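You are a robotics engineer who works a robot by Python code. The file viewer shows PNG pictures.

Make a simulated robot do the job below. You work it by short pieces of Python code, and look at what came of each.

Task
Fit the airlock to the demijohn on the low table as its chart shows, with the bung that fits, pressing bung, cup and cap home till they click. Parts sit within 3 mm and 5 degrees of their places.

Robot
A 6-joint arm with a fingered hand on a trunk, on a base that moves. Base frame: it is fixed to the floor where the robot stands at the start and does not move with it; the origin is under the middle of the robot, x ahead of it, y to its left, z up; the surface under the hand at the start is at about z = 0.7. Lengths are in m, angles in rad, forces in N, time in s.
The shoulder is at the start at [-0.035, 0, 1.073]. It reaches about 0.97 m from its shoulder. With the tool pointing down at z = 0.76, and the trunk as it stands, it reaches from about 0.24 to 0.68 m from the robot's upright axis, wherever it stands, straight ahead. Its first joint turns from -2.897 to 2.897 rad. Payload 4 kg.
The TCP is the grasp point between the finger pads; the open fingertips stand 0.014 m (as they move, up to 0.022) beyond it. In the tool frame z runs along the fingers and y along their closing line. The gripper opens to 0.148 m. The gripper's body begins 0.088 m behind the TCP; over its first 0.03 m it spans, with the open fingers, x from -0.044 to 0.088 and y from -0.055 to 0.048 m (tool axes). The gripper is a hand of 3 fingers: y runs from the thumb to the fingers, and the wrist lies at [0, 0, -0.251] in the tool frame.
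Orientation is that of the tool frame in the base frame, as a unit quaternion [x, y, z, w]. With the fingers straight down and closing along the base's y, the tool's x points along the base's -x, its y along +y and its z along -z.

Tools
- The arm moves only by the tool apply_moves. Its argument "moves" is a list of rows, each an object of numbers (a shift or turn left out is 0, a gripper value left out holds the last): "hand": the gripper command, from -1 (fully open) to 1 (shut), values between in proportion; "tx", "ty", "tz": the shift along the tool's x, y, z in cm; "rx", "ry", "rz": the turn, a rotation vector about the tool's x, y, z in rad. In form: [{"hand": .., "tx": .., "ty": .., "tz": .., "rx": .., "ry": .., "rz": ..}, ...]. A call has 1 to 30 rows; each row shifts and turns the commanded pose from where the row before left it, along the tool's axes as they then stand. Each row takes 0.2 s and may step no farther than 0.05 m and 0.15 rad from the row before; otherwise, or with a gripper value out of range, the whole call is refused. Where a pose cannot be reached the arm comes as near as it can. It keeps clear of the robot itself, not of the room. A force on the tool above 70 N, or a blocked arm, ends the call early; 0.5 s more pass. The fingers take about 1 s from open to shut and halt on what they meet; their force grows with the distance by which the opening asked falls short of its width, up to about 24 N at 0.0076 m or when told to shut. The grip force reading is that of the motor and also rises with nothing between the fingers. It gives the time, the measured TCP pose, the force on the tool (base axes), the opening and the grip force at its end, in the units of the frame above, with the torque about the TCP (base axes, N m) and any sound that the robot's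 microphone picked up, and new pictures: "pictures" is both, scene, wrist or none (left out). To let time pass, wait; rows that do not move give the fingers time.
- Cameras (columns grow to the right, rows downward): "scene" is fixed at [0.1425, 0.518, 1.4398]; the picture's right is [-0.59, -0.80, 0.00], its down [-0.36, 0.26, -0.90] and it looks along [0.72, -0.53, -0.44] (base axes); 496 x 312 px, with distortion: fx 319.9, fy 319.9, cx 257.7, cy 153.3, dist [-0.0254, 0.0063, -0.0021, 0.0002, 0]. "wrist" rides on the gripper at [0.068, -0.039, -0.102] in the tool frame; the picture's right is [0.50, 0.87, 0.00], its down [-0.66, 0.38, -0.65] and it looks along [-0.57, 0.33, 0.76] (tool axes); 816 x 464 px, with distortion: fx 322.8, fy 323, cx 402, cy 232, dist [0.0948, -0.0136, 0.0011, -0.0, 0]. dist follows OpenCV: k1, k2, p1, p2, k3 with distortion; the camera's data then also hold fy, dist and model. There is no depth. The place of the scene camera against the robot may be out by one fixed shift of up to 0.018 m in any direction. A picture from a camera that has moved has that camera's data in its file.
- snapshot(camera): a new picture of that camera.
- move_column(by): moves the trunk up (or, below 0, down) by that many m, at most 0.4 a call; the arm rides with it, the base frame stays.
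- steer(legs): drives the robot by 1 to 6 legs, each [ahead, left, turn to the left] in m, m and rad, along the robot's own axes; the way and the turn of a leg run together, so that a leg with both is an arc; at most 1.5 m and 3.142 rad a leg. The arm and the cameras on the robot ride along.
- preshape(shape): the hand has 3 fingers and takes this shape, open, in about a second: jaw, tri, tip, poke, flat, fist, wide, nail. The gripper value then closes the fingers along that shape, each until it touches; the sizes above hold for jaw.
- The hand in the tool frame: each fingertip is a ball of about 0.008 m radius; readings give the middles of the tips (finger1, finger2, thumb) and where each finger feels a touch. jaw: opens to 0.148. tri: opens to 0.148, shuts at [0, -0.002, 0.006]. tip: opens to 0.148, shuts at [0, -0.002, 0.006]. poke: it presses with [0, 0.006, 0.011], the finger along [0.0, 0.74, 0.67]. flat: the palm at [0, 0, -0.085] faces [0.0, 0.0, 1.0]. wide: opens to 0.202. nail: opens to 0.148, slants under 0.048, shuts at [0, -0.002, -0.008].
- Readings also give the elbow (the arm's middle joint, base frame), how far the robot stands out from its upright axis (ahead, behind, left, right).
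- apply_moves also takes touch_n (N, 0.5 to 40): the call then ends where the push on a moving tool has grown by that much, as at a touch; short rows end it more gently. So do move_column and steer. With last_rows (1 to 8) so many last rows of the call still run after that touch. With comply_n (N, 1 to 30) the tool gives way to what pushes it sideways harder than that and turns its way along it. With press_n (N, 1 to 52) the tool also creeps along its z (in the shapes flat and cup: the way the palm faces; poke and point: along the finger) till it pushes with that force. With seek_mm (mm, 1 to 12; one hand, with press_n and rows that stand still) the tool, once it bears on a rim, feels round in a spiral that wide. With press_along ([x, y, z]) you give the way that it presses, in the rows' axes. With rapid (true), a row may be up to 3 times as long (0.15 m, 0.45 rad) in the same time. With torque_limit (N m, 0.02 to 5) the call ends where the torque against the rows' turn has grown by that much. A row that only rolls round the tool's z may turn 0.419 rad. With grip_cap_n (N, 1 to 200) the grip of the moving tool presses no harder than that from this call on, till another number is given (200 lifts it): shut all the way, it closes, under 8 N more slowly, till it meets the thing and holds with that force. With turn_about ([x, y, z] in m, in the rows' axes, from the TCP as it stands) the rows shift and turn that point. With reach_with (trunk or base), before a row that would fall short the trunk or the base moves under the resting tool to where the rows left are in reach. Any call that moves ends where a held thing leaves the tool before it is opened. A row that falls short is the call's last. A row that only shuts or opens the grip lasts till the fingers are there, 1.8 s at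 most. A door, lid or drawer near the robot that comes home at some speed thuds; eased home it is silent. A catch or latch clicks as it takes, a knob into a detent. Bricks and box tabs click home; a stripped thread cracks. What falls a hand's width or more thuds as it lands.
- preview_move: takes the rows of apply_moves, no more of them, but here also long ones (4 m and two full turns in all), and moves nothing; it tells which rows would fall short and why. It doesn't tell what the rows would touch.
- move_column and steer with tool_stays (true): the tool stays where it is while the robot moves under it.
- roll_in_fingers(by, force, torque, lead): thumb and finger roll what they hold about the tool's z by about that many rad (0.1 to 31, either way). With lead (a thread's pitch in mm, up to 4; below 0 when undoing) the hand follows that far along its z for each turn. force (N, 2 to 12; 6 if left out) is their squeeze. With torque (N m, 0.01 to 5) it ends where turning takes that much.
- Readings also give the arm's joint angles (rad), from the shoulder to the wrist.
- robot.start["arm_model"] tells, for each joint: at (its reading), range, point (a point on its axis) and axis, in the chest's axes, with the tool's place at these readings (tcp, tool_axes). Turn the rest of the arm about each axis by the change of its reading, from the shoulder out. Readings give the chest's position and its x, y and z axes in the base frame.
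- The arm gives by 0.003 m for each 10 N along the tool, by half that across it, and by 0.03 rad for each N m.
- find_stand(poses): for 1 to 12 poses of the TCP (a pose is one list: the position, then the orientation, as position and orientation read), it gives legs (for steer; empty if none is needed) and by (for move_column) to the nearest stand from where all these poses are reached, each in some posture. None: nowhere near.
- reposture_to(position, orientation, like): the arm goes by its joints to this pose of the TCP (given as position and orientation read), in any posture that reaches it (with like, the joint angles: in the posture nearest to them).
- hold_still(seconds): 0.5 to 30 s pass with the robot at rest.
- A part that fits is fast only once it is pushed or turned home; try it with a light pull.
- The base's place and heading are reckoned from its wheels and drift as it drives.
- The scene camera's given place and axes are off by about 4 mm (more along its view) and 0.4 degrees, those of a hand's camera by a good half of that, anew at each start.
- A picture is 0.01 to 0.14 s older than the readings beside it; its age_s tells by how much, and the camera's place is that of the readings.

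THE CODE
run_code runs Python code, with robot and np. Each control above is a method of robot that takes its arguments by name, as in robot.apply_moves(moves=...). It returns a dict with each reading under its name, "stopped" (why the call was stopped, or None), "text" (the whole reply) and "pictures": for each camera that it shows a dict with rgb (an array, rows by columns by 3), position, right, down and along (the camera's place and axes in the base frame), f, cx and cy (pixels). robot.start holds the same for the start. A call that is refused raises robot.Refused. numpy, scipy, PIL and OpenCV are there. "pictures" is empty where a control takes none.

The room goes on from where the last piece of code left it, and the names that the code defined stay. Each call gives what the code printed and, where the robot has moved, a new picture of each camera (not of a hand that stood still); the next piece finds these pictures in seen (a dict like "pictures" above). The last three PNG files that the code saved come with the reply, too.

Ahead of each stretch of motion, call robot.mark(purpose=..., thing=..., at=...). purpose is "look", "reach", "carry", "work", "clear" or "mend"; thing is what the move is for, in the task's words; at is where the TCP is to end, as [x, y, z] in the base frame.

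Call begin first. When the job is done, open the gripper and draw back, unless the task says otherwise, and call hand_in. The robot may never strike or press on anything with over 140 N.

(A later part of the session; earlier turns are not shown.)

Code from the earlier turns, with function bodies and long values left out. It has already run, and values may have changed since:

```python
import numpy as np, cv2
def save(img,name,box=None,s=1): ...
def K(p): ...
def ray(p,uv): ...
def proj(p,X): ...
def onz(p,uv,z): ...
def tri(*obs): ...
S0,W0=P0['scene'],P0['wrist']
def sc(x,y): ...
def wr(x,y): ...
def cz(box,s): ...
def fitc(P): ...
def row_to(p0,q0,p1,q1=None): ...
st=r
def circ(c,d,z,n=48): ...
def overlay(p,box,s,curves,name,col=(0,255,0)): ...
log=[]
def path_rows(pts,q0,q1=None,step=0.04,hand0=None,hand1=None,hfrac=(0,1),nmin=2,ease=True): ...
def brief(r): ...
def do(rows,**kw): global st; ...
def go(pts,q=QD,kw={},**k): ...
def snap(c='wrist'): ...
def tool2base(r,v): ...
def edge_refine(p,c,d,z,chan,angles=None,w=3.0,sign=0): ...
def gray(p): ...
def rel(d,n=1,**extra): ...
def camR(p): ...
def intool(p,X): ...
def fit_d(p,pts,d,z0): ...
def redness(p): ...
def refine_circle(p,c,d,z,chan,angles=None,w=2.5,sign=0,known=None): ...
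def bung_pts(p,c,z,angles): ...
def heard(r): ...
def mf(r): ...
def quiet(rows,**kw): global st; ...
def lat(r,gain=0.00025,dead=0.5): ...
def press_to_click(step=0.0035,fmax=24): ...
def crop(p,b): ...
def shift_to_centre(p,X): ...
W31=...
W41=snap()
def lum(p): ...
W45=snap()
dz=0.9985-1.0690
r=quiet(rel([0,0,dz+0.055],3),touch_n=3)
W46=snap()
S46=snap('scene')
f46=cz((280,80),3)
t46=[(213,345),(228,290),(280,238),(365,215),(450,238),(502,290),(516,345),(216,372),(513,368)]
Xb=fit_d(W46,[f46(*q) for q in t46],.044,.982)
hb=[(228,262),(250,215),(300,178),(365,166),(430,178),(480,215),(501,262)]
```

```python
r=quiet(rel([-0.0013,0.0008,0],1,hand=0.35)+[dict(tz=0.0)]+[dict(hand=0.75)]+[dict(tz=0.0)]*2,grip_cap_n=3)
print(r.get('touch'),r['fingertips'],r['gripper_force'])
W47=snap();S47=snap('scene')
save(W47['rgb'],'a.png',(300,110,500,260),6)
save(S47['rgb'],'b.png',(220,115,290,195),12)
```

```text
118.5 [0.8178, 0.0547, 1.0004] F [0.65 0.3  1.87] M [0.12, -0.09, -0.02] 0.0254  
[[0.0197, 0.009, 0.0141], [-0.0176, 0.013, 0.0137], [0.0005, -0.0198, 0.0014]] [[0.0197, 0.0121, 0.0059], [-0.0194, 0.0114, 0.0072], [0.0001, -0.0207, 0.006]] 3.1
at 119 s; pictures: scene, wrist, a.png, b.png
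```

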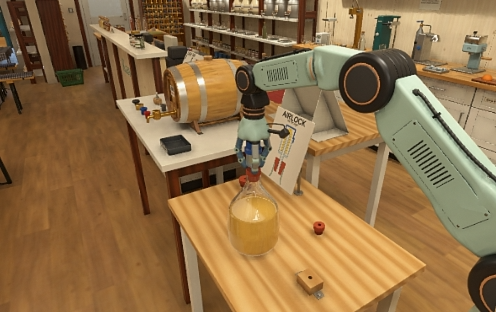

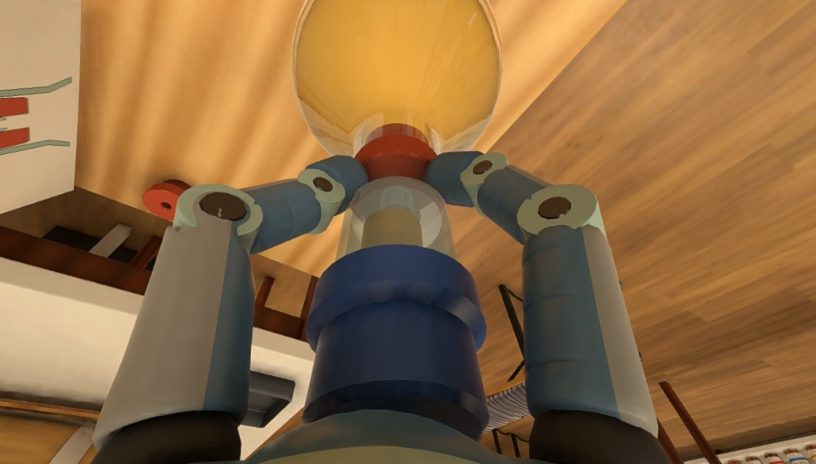

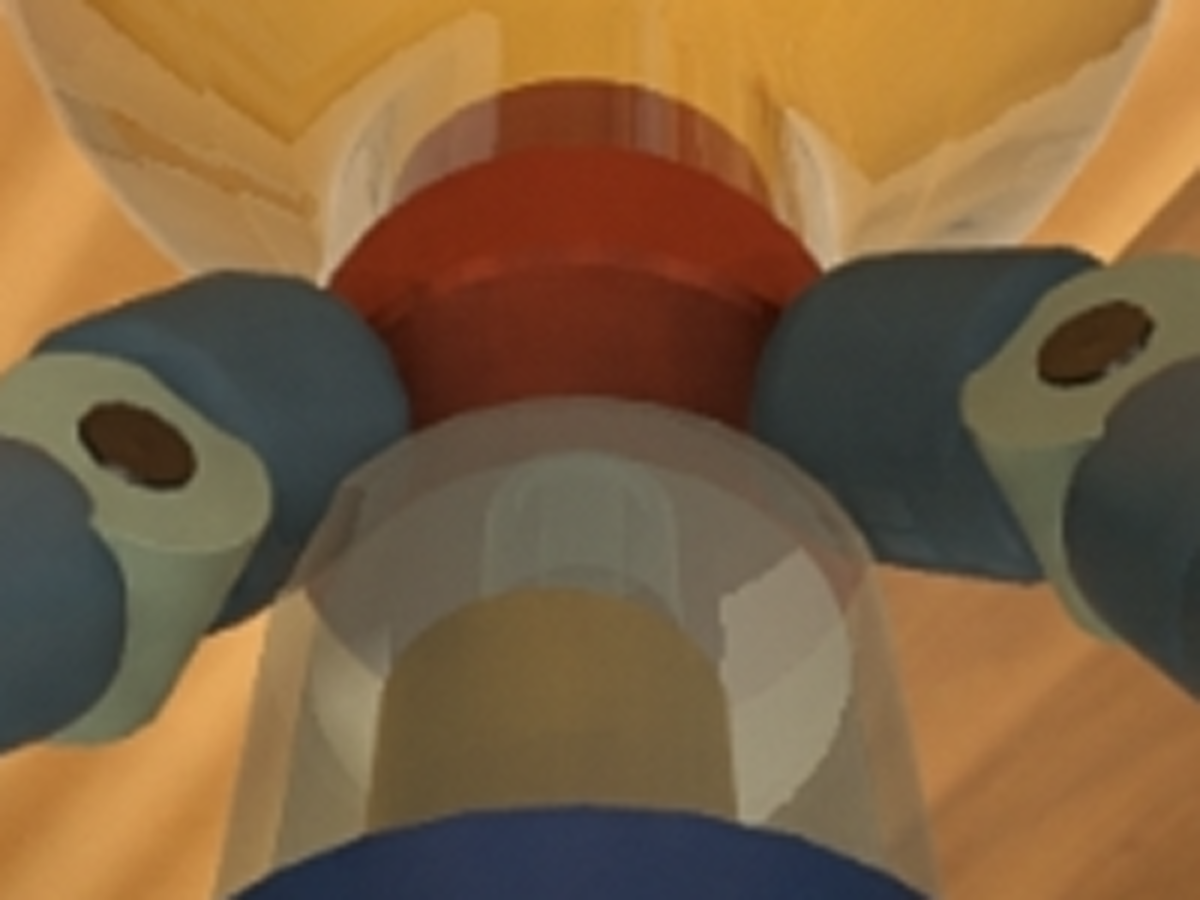

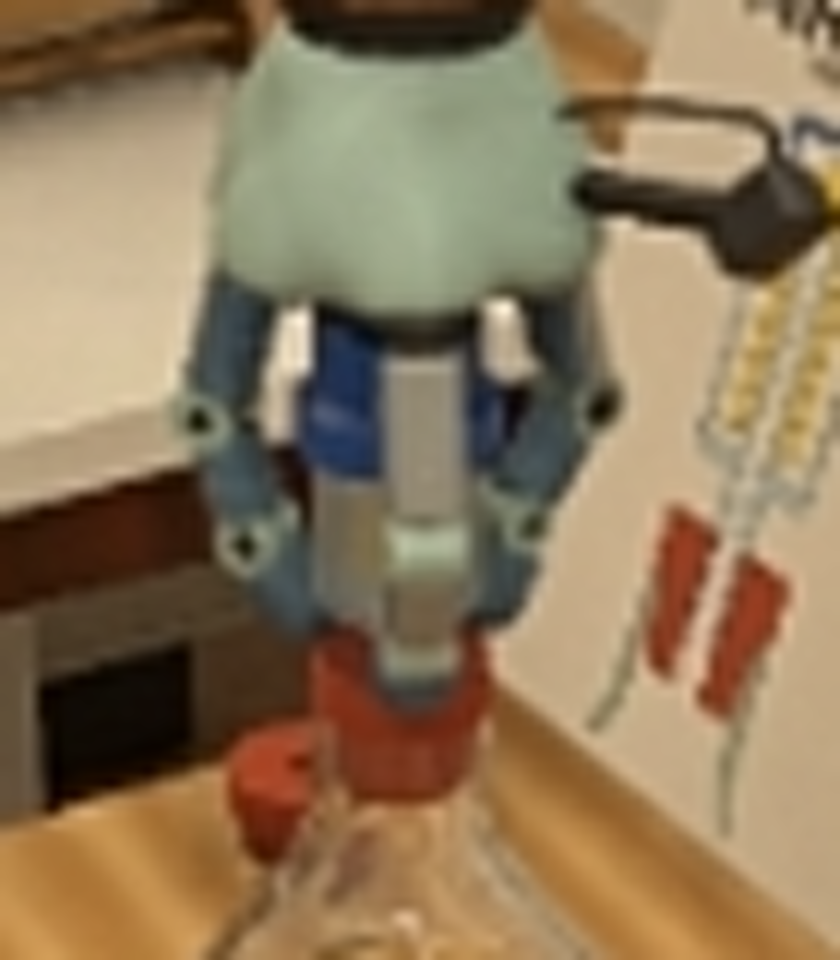

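```python
for i in range(7):
    d=lat(st,gain=0.0002,dead=0.7)
    r=quiet(rel([d[0],d[1],-0.003],1)+[dict(tz=0.0)]*3,grip_cap_n=5)
    print('   ',r.get('touch'))
    if heard(r) or mf(r)[2]>24 or np.linalg.norm(mf(r)[:2])>3.5 or r['position'][2]<0.9925 or r['grip_width']>0.034: break
W48=snap();S48=snap('scene')
save(W48['rgb'],'a.png',(300,110,500,260),6)
save(S48['rgb'],'b.png',(220,115,290,195),12)
```

```text
119.4 [0.8178, 0.0548, 1.0003] F [3.77 0.7  9.78] M [0.2, -0.1, -0.02] 0.0261 heard: snap 
    [[0.0195, 0.0088, 0.014], [-0.0179, 0.0129, 0.0147], [0.0004, -0.0193, -0.0003]]
at 119 s; pictures: scene, wrist, a.png, b.png
```

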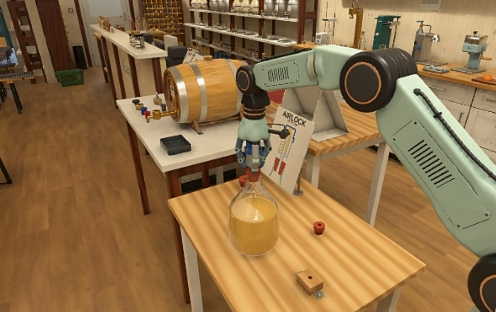

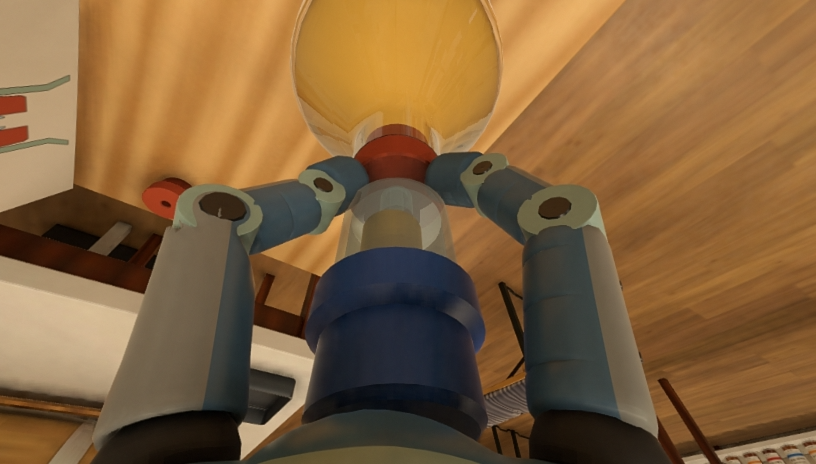

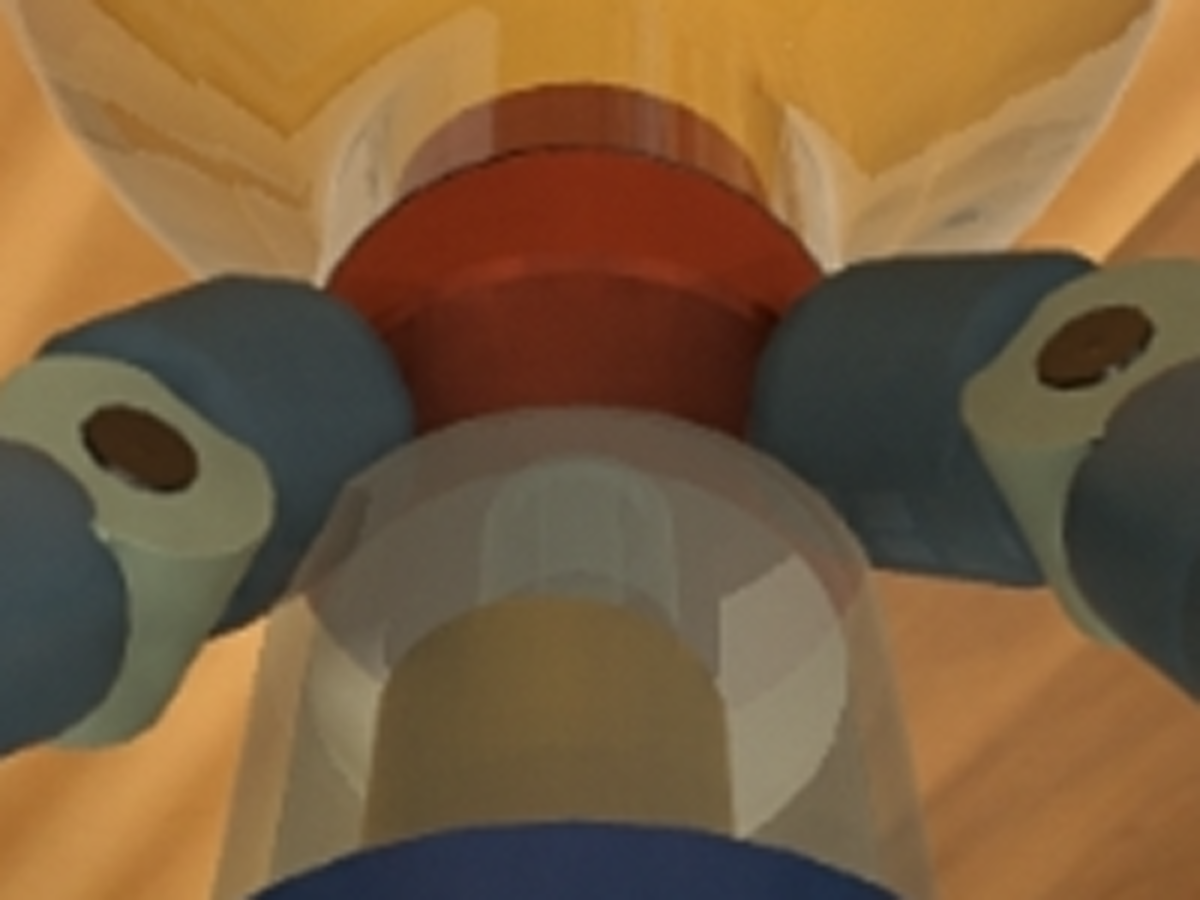

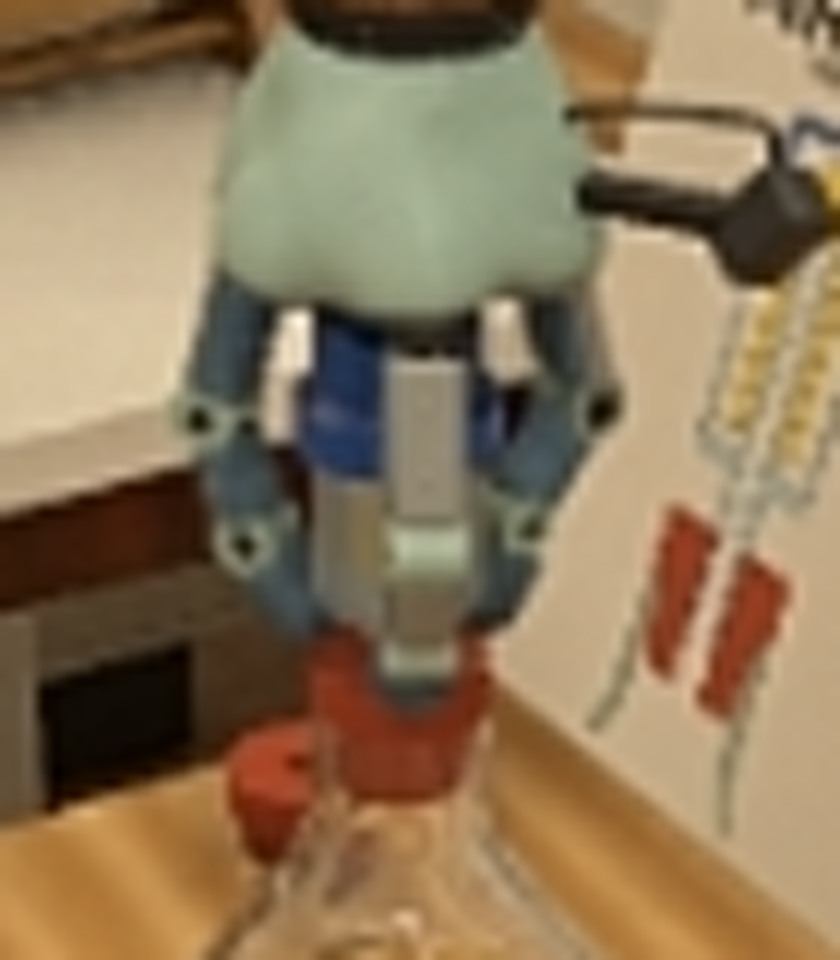

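```python
robot.mark(purpose="clear",thing="airlock",at=[0.70,0.04,1.14])
r=quiet(rel([0.0006,0,0.0028],1,hand=-0.05)+[dict(tz=0.0)]*4)
print(r.get('touch'),r['fingertips'])
r2=robot.snapshot(camera='wrist');W49=r2['pictures']['wrist'];print(r2['text'])
save(W49['rgb'],'a.png',(280,80,520,464),3)
```

```text
120.5 [0.8176, 0.0535, 0.9973] F [ 0.18 -0.24 -0.15] M [-0.04, 0.03, 0.02] 0.0766  
None [[0.0395, 0.0235, 0.0053], [-0.0408, 0.0232, 0.0066], [0.0002, -0.0465, 0.0065]]
taken
at 121 s; pictures: scene, wrist, a.png
```

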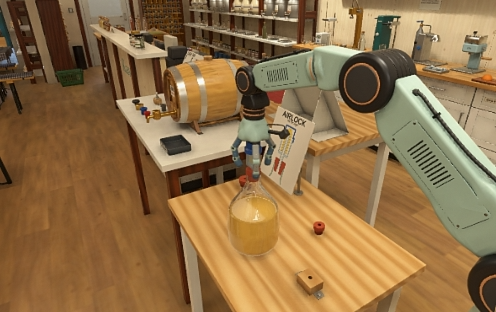

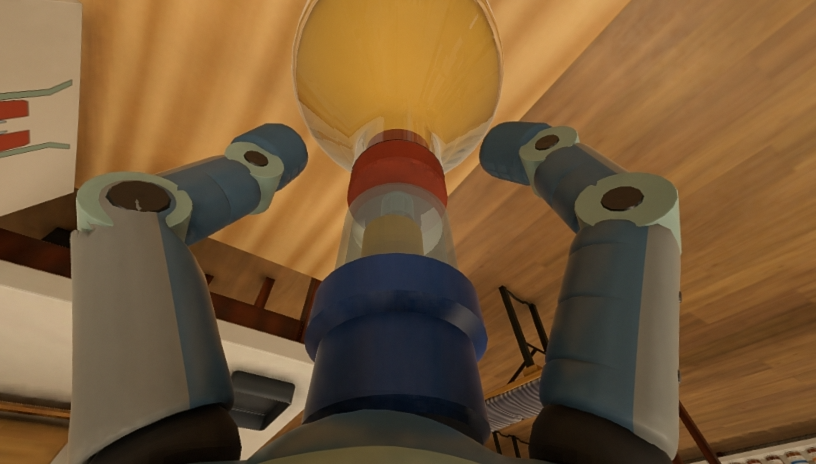

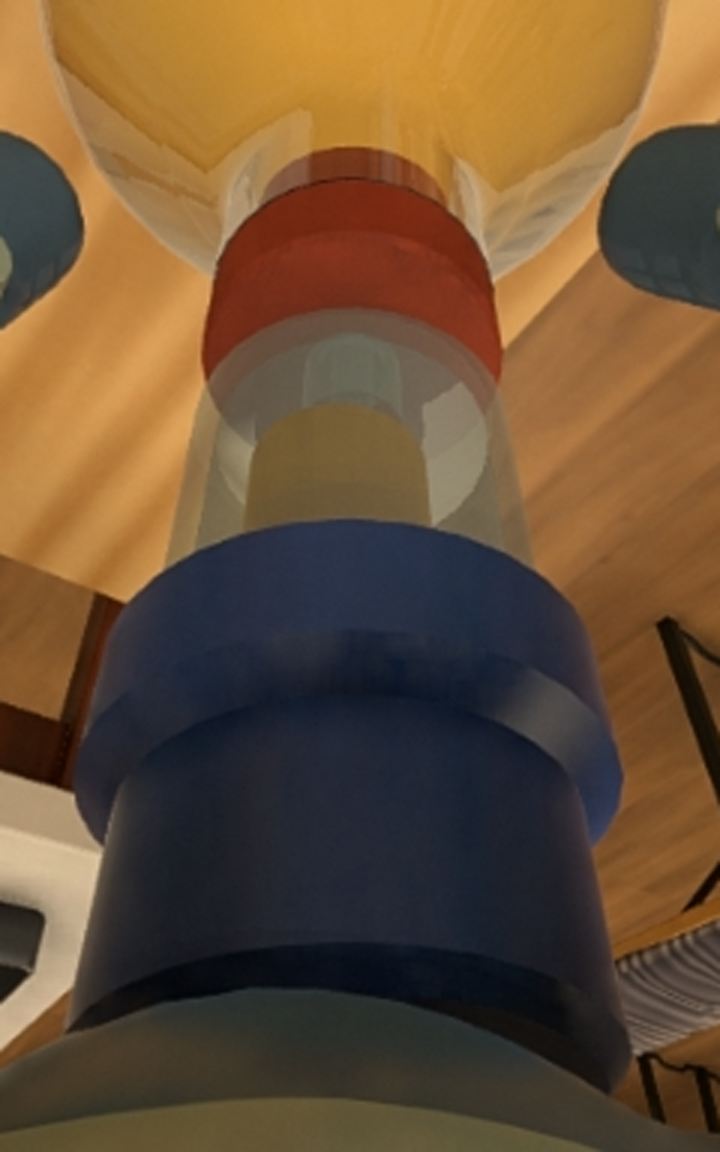

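```python
p0=np.array(st['position'])
rows=rel([0,0,0.012],1)+rel([0,0,0.028],1)+rel([0,0,0.066],2)
p1=p0+[0,0,0.106]
rows2=path_rows([p1,p1+[0,0,0.045],[0.76,0.05,1.15],[0.66,0.04,1.14]],st['orientation'],None,step=0.035,hand0=-0.05,hand1=-1,hfrac=(0.0,0.8),ease=False)
last=rows2.pop()
rows2+= [{k:(v*a if k!='hand' else v) for k,v in last.items()} for a in (0.65,0.35)]
pv=robot.preview_move(moves=rows+rows2);print(pv['text'])
if 'every row' in pv['text']:
    r=do(rows+rows2,grip_cap_n=200)
    W50=snap();S50=snap('scene')
    save(W50['rgb'],'a.png',(230,130,430,400),4)
    save(S50['rgb'],'b.png',(220,100,320,200),10)
    save(np.hstack([S0['rgb'][130:312,200:400],S50['rgb'][130:312,200:400]]),'c.png',None,4)
```

```text
every row is in reach
fingertips at the last pose, as now bent (base frame): [[0.621, 0.064, 1.134], [0.702, 0.064, 1.134], [0.661, -0.005, 1.133]]
clock: 123.1
position: [0.6595, 0.041, 1.1387]
orientation: [0.003, 1.0, 0.002, 0.0]
force: [-0.3, 0.4, 0.2]
moment: [-0.03, 0.01, 0.02]
grip_width: 0.1484
gripper_force: 0.1
fingertips: [[0.0712, 0.0411, 0.0058], [-0.0708, 0.0412, 0.006], [-0.0006, -0.0821, 0.0057]]
joint angles: [-0.058, 0.08, 0.0, 1.539, -0.007, 1.353, -1.504]
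joints allow a turn about the tool's z of: [4.363, -1.396]
trunk travel left (down, up): [-0.225, 0.092]
chest position: [0.1554, 0.0171, 1.0783]
at 123 s; pictures: scene, wrist, a.png, b.png, c.png
```

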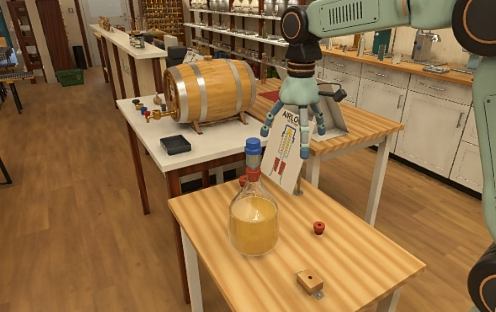

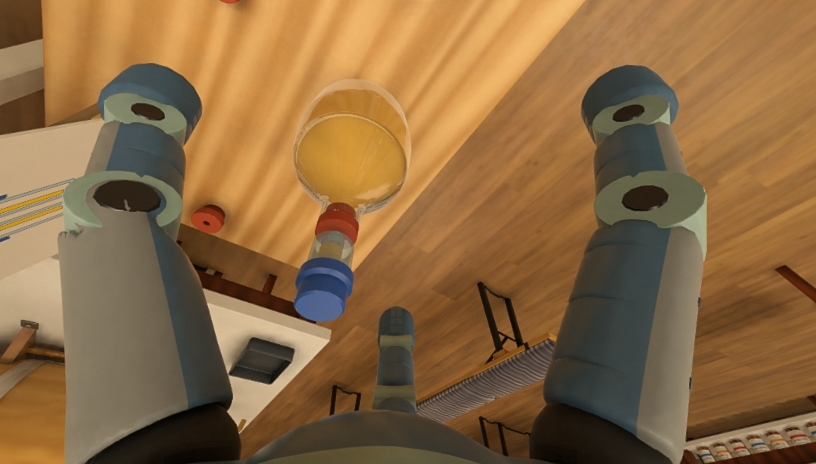

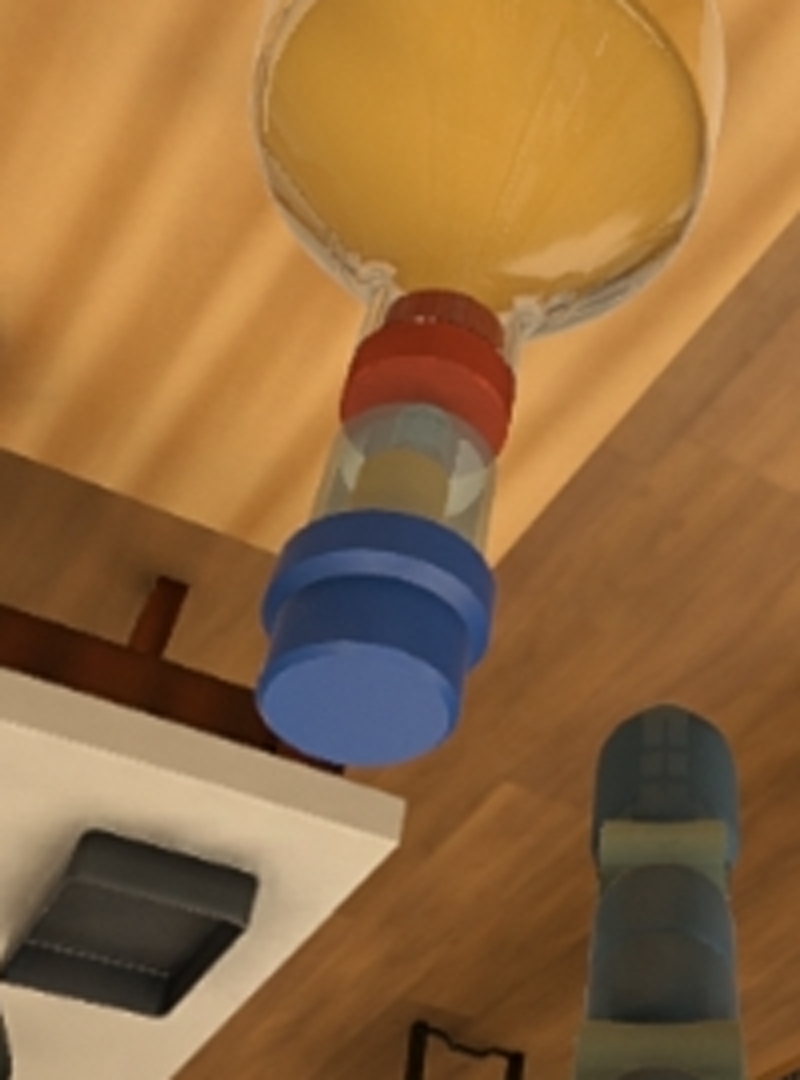

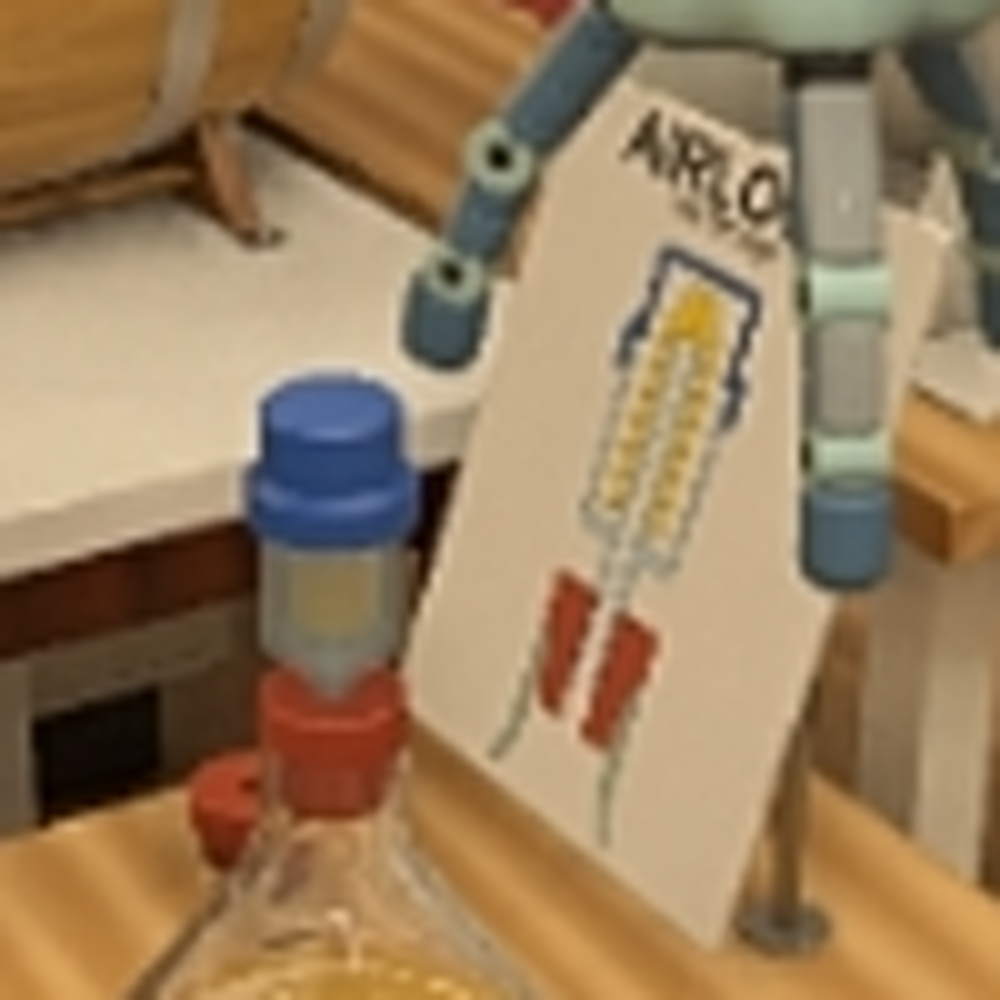

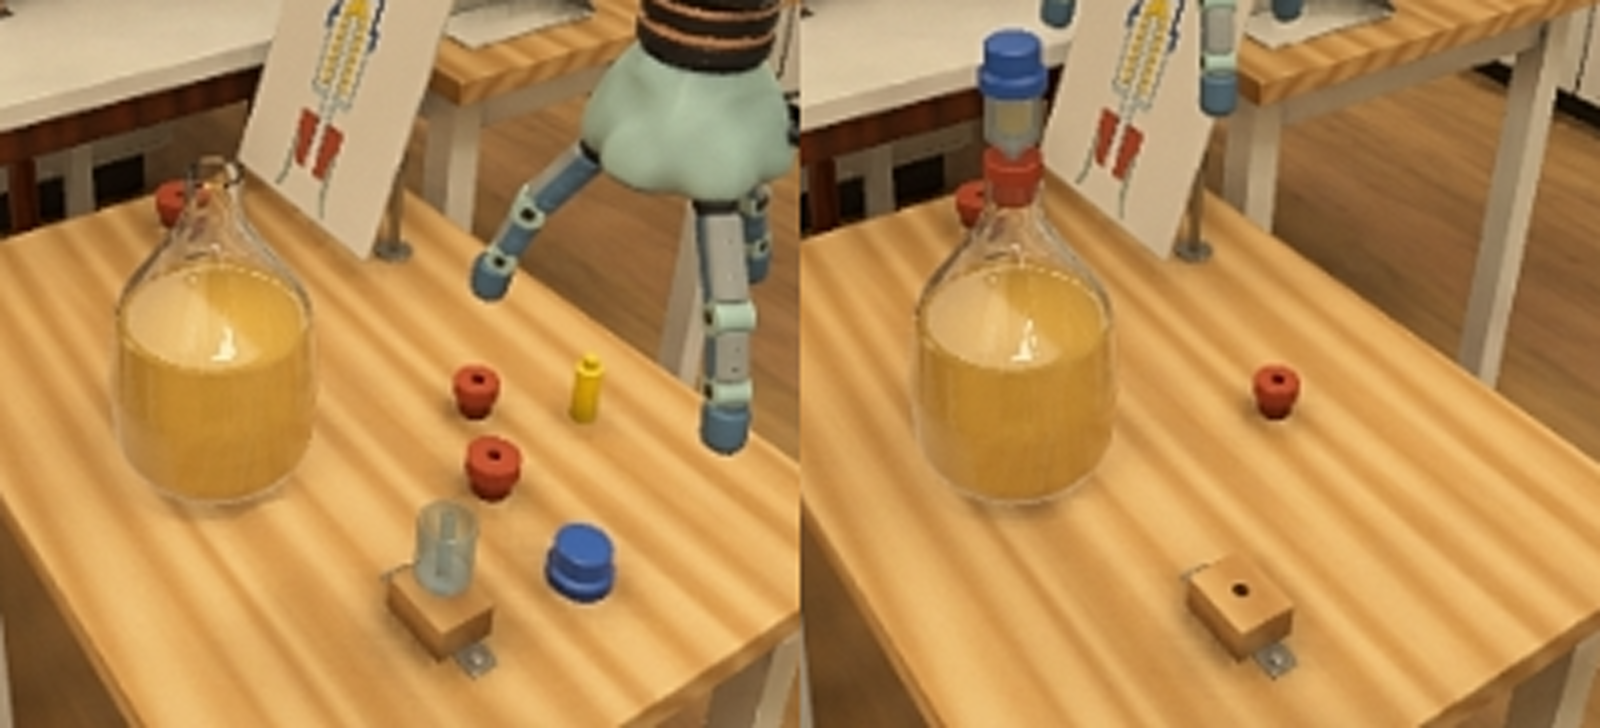

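```python
print([(x['clock'],heard(x)) for x in log if heard(x)])
f49=cz((280,80),3)
Xb=fit_d(W49,[f49(*q) for q in [(202,355),(218,300),(270,250),(353,228),(438,250),(488,300),(503,355),(206,382),(500,380)]],.044,.982);print('bung top',Xb)
print('cup bottom',fitc([onz(W49,f49(*q),Xb[2]+.0165) for q in [(208,378),(240,342),(295,315),(353,307),(415,317),(465,345),(497,385)]])[:2])
print('cap skirt bottom',fitc([onz(W49,f49(*q),Xb[2]+.0575) for q in [(112,615),(165,568),(250,532),(350,519),(450,532),(535,568),(585,612)]])[:2])
fq=[(253,450),(268,425),(300,408),(338,403),(378,409),(408,427),(423,452)]
for dz in (0.024,0.026,0.028): print('float bottom',dz,fitc([onz(W49,f49(*q),Xb[2]+dz) for q in fq])[:2])
# chart proportions (to scale: bung is 34 mm tall)
save(W31['rgb'],'a.png',(0,40,165,130),7)
save(W49['rgb'],'b.png',(335,170,465,270),8)
```

```text
[(16.0, 'heard: snap'), (33.4, 'heard: snap'), (35.1, 'heard: pop'), (62.6, 'heard: snap'), (99.1, 'heard: snap'), (102.6, 'heard: pop'), (119.4, 'heard: snap')]
bung top [0.8223 0.0548 0.9829]
cup bottom (array([0.8228, 0.055 ]), np.float64(0.04182934173147852))
cap skirt bottom (array([0.8232, 0.0555]), np.float64(0.05192707592359935))
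float bottom 0.024 (array([0.8228, 0.053 ]), np.float64(0.02265872848168447))
float bottom 0.026 (array([0.8212, 0.0522]), np.float64(0.022170481634648857))
float bottom 0.028 (array([0.8196, 0.0514]), np.float64(0.021682234787582955))
at 123 s; pictures: a.png, b.png
```

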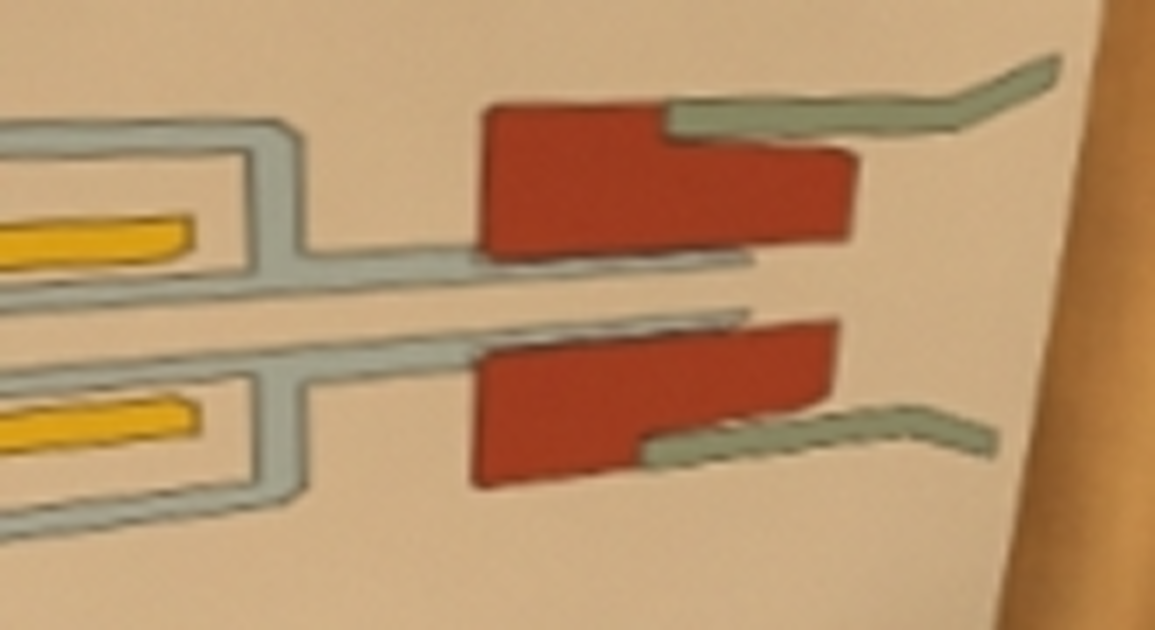

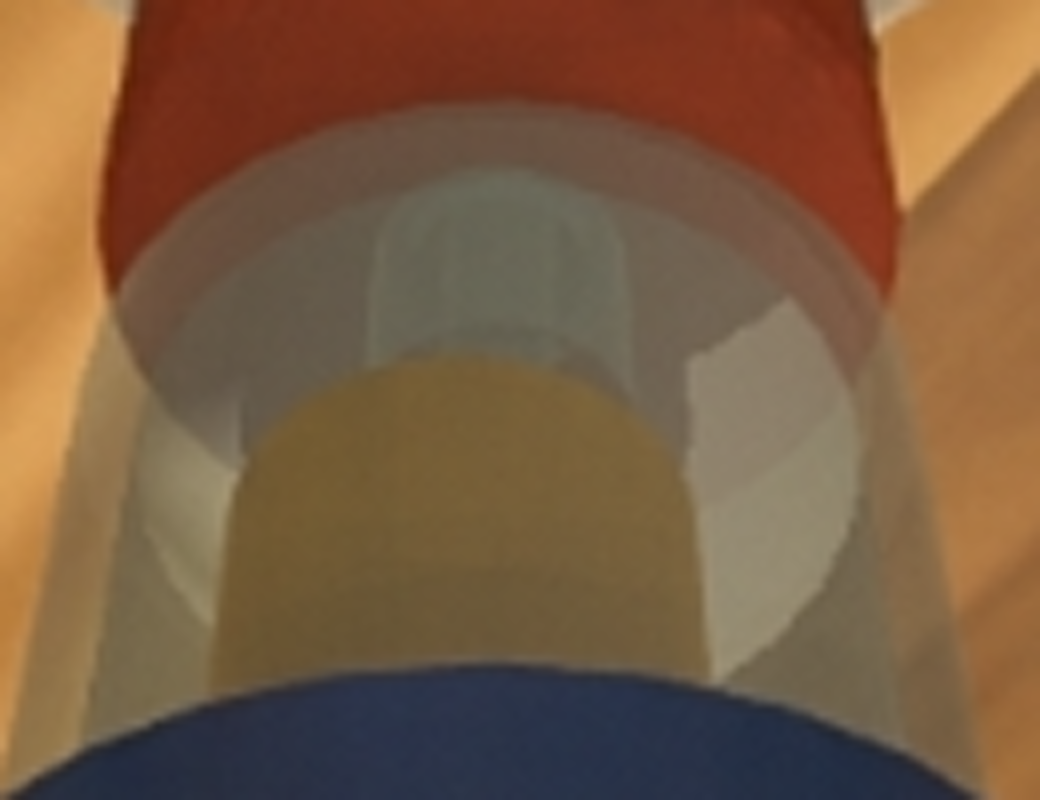

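Request:
hand_in()

```text
Handed in.
```

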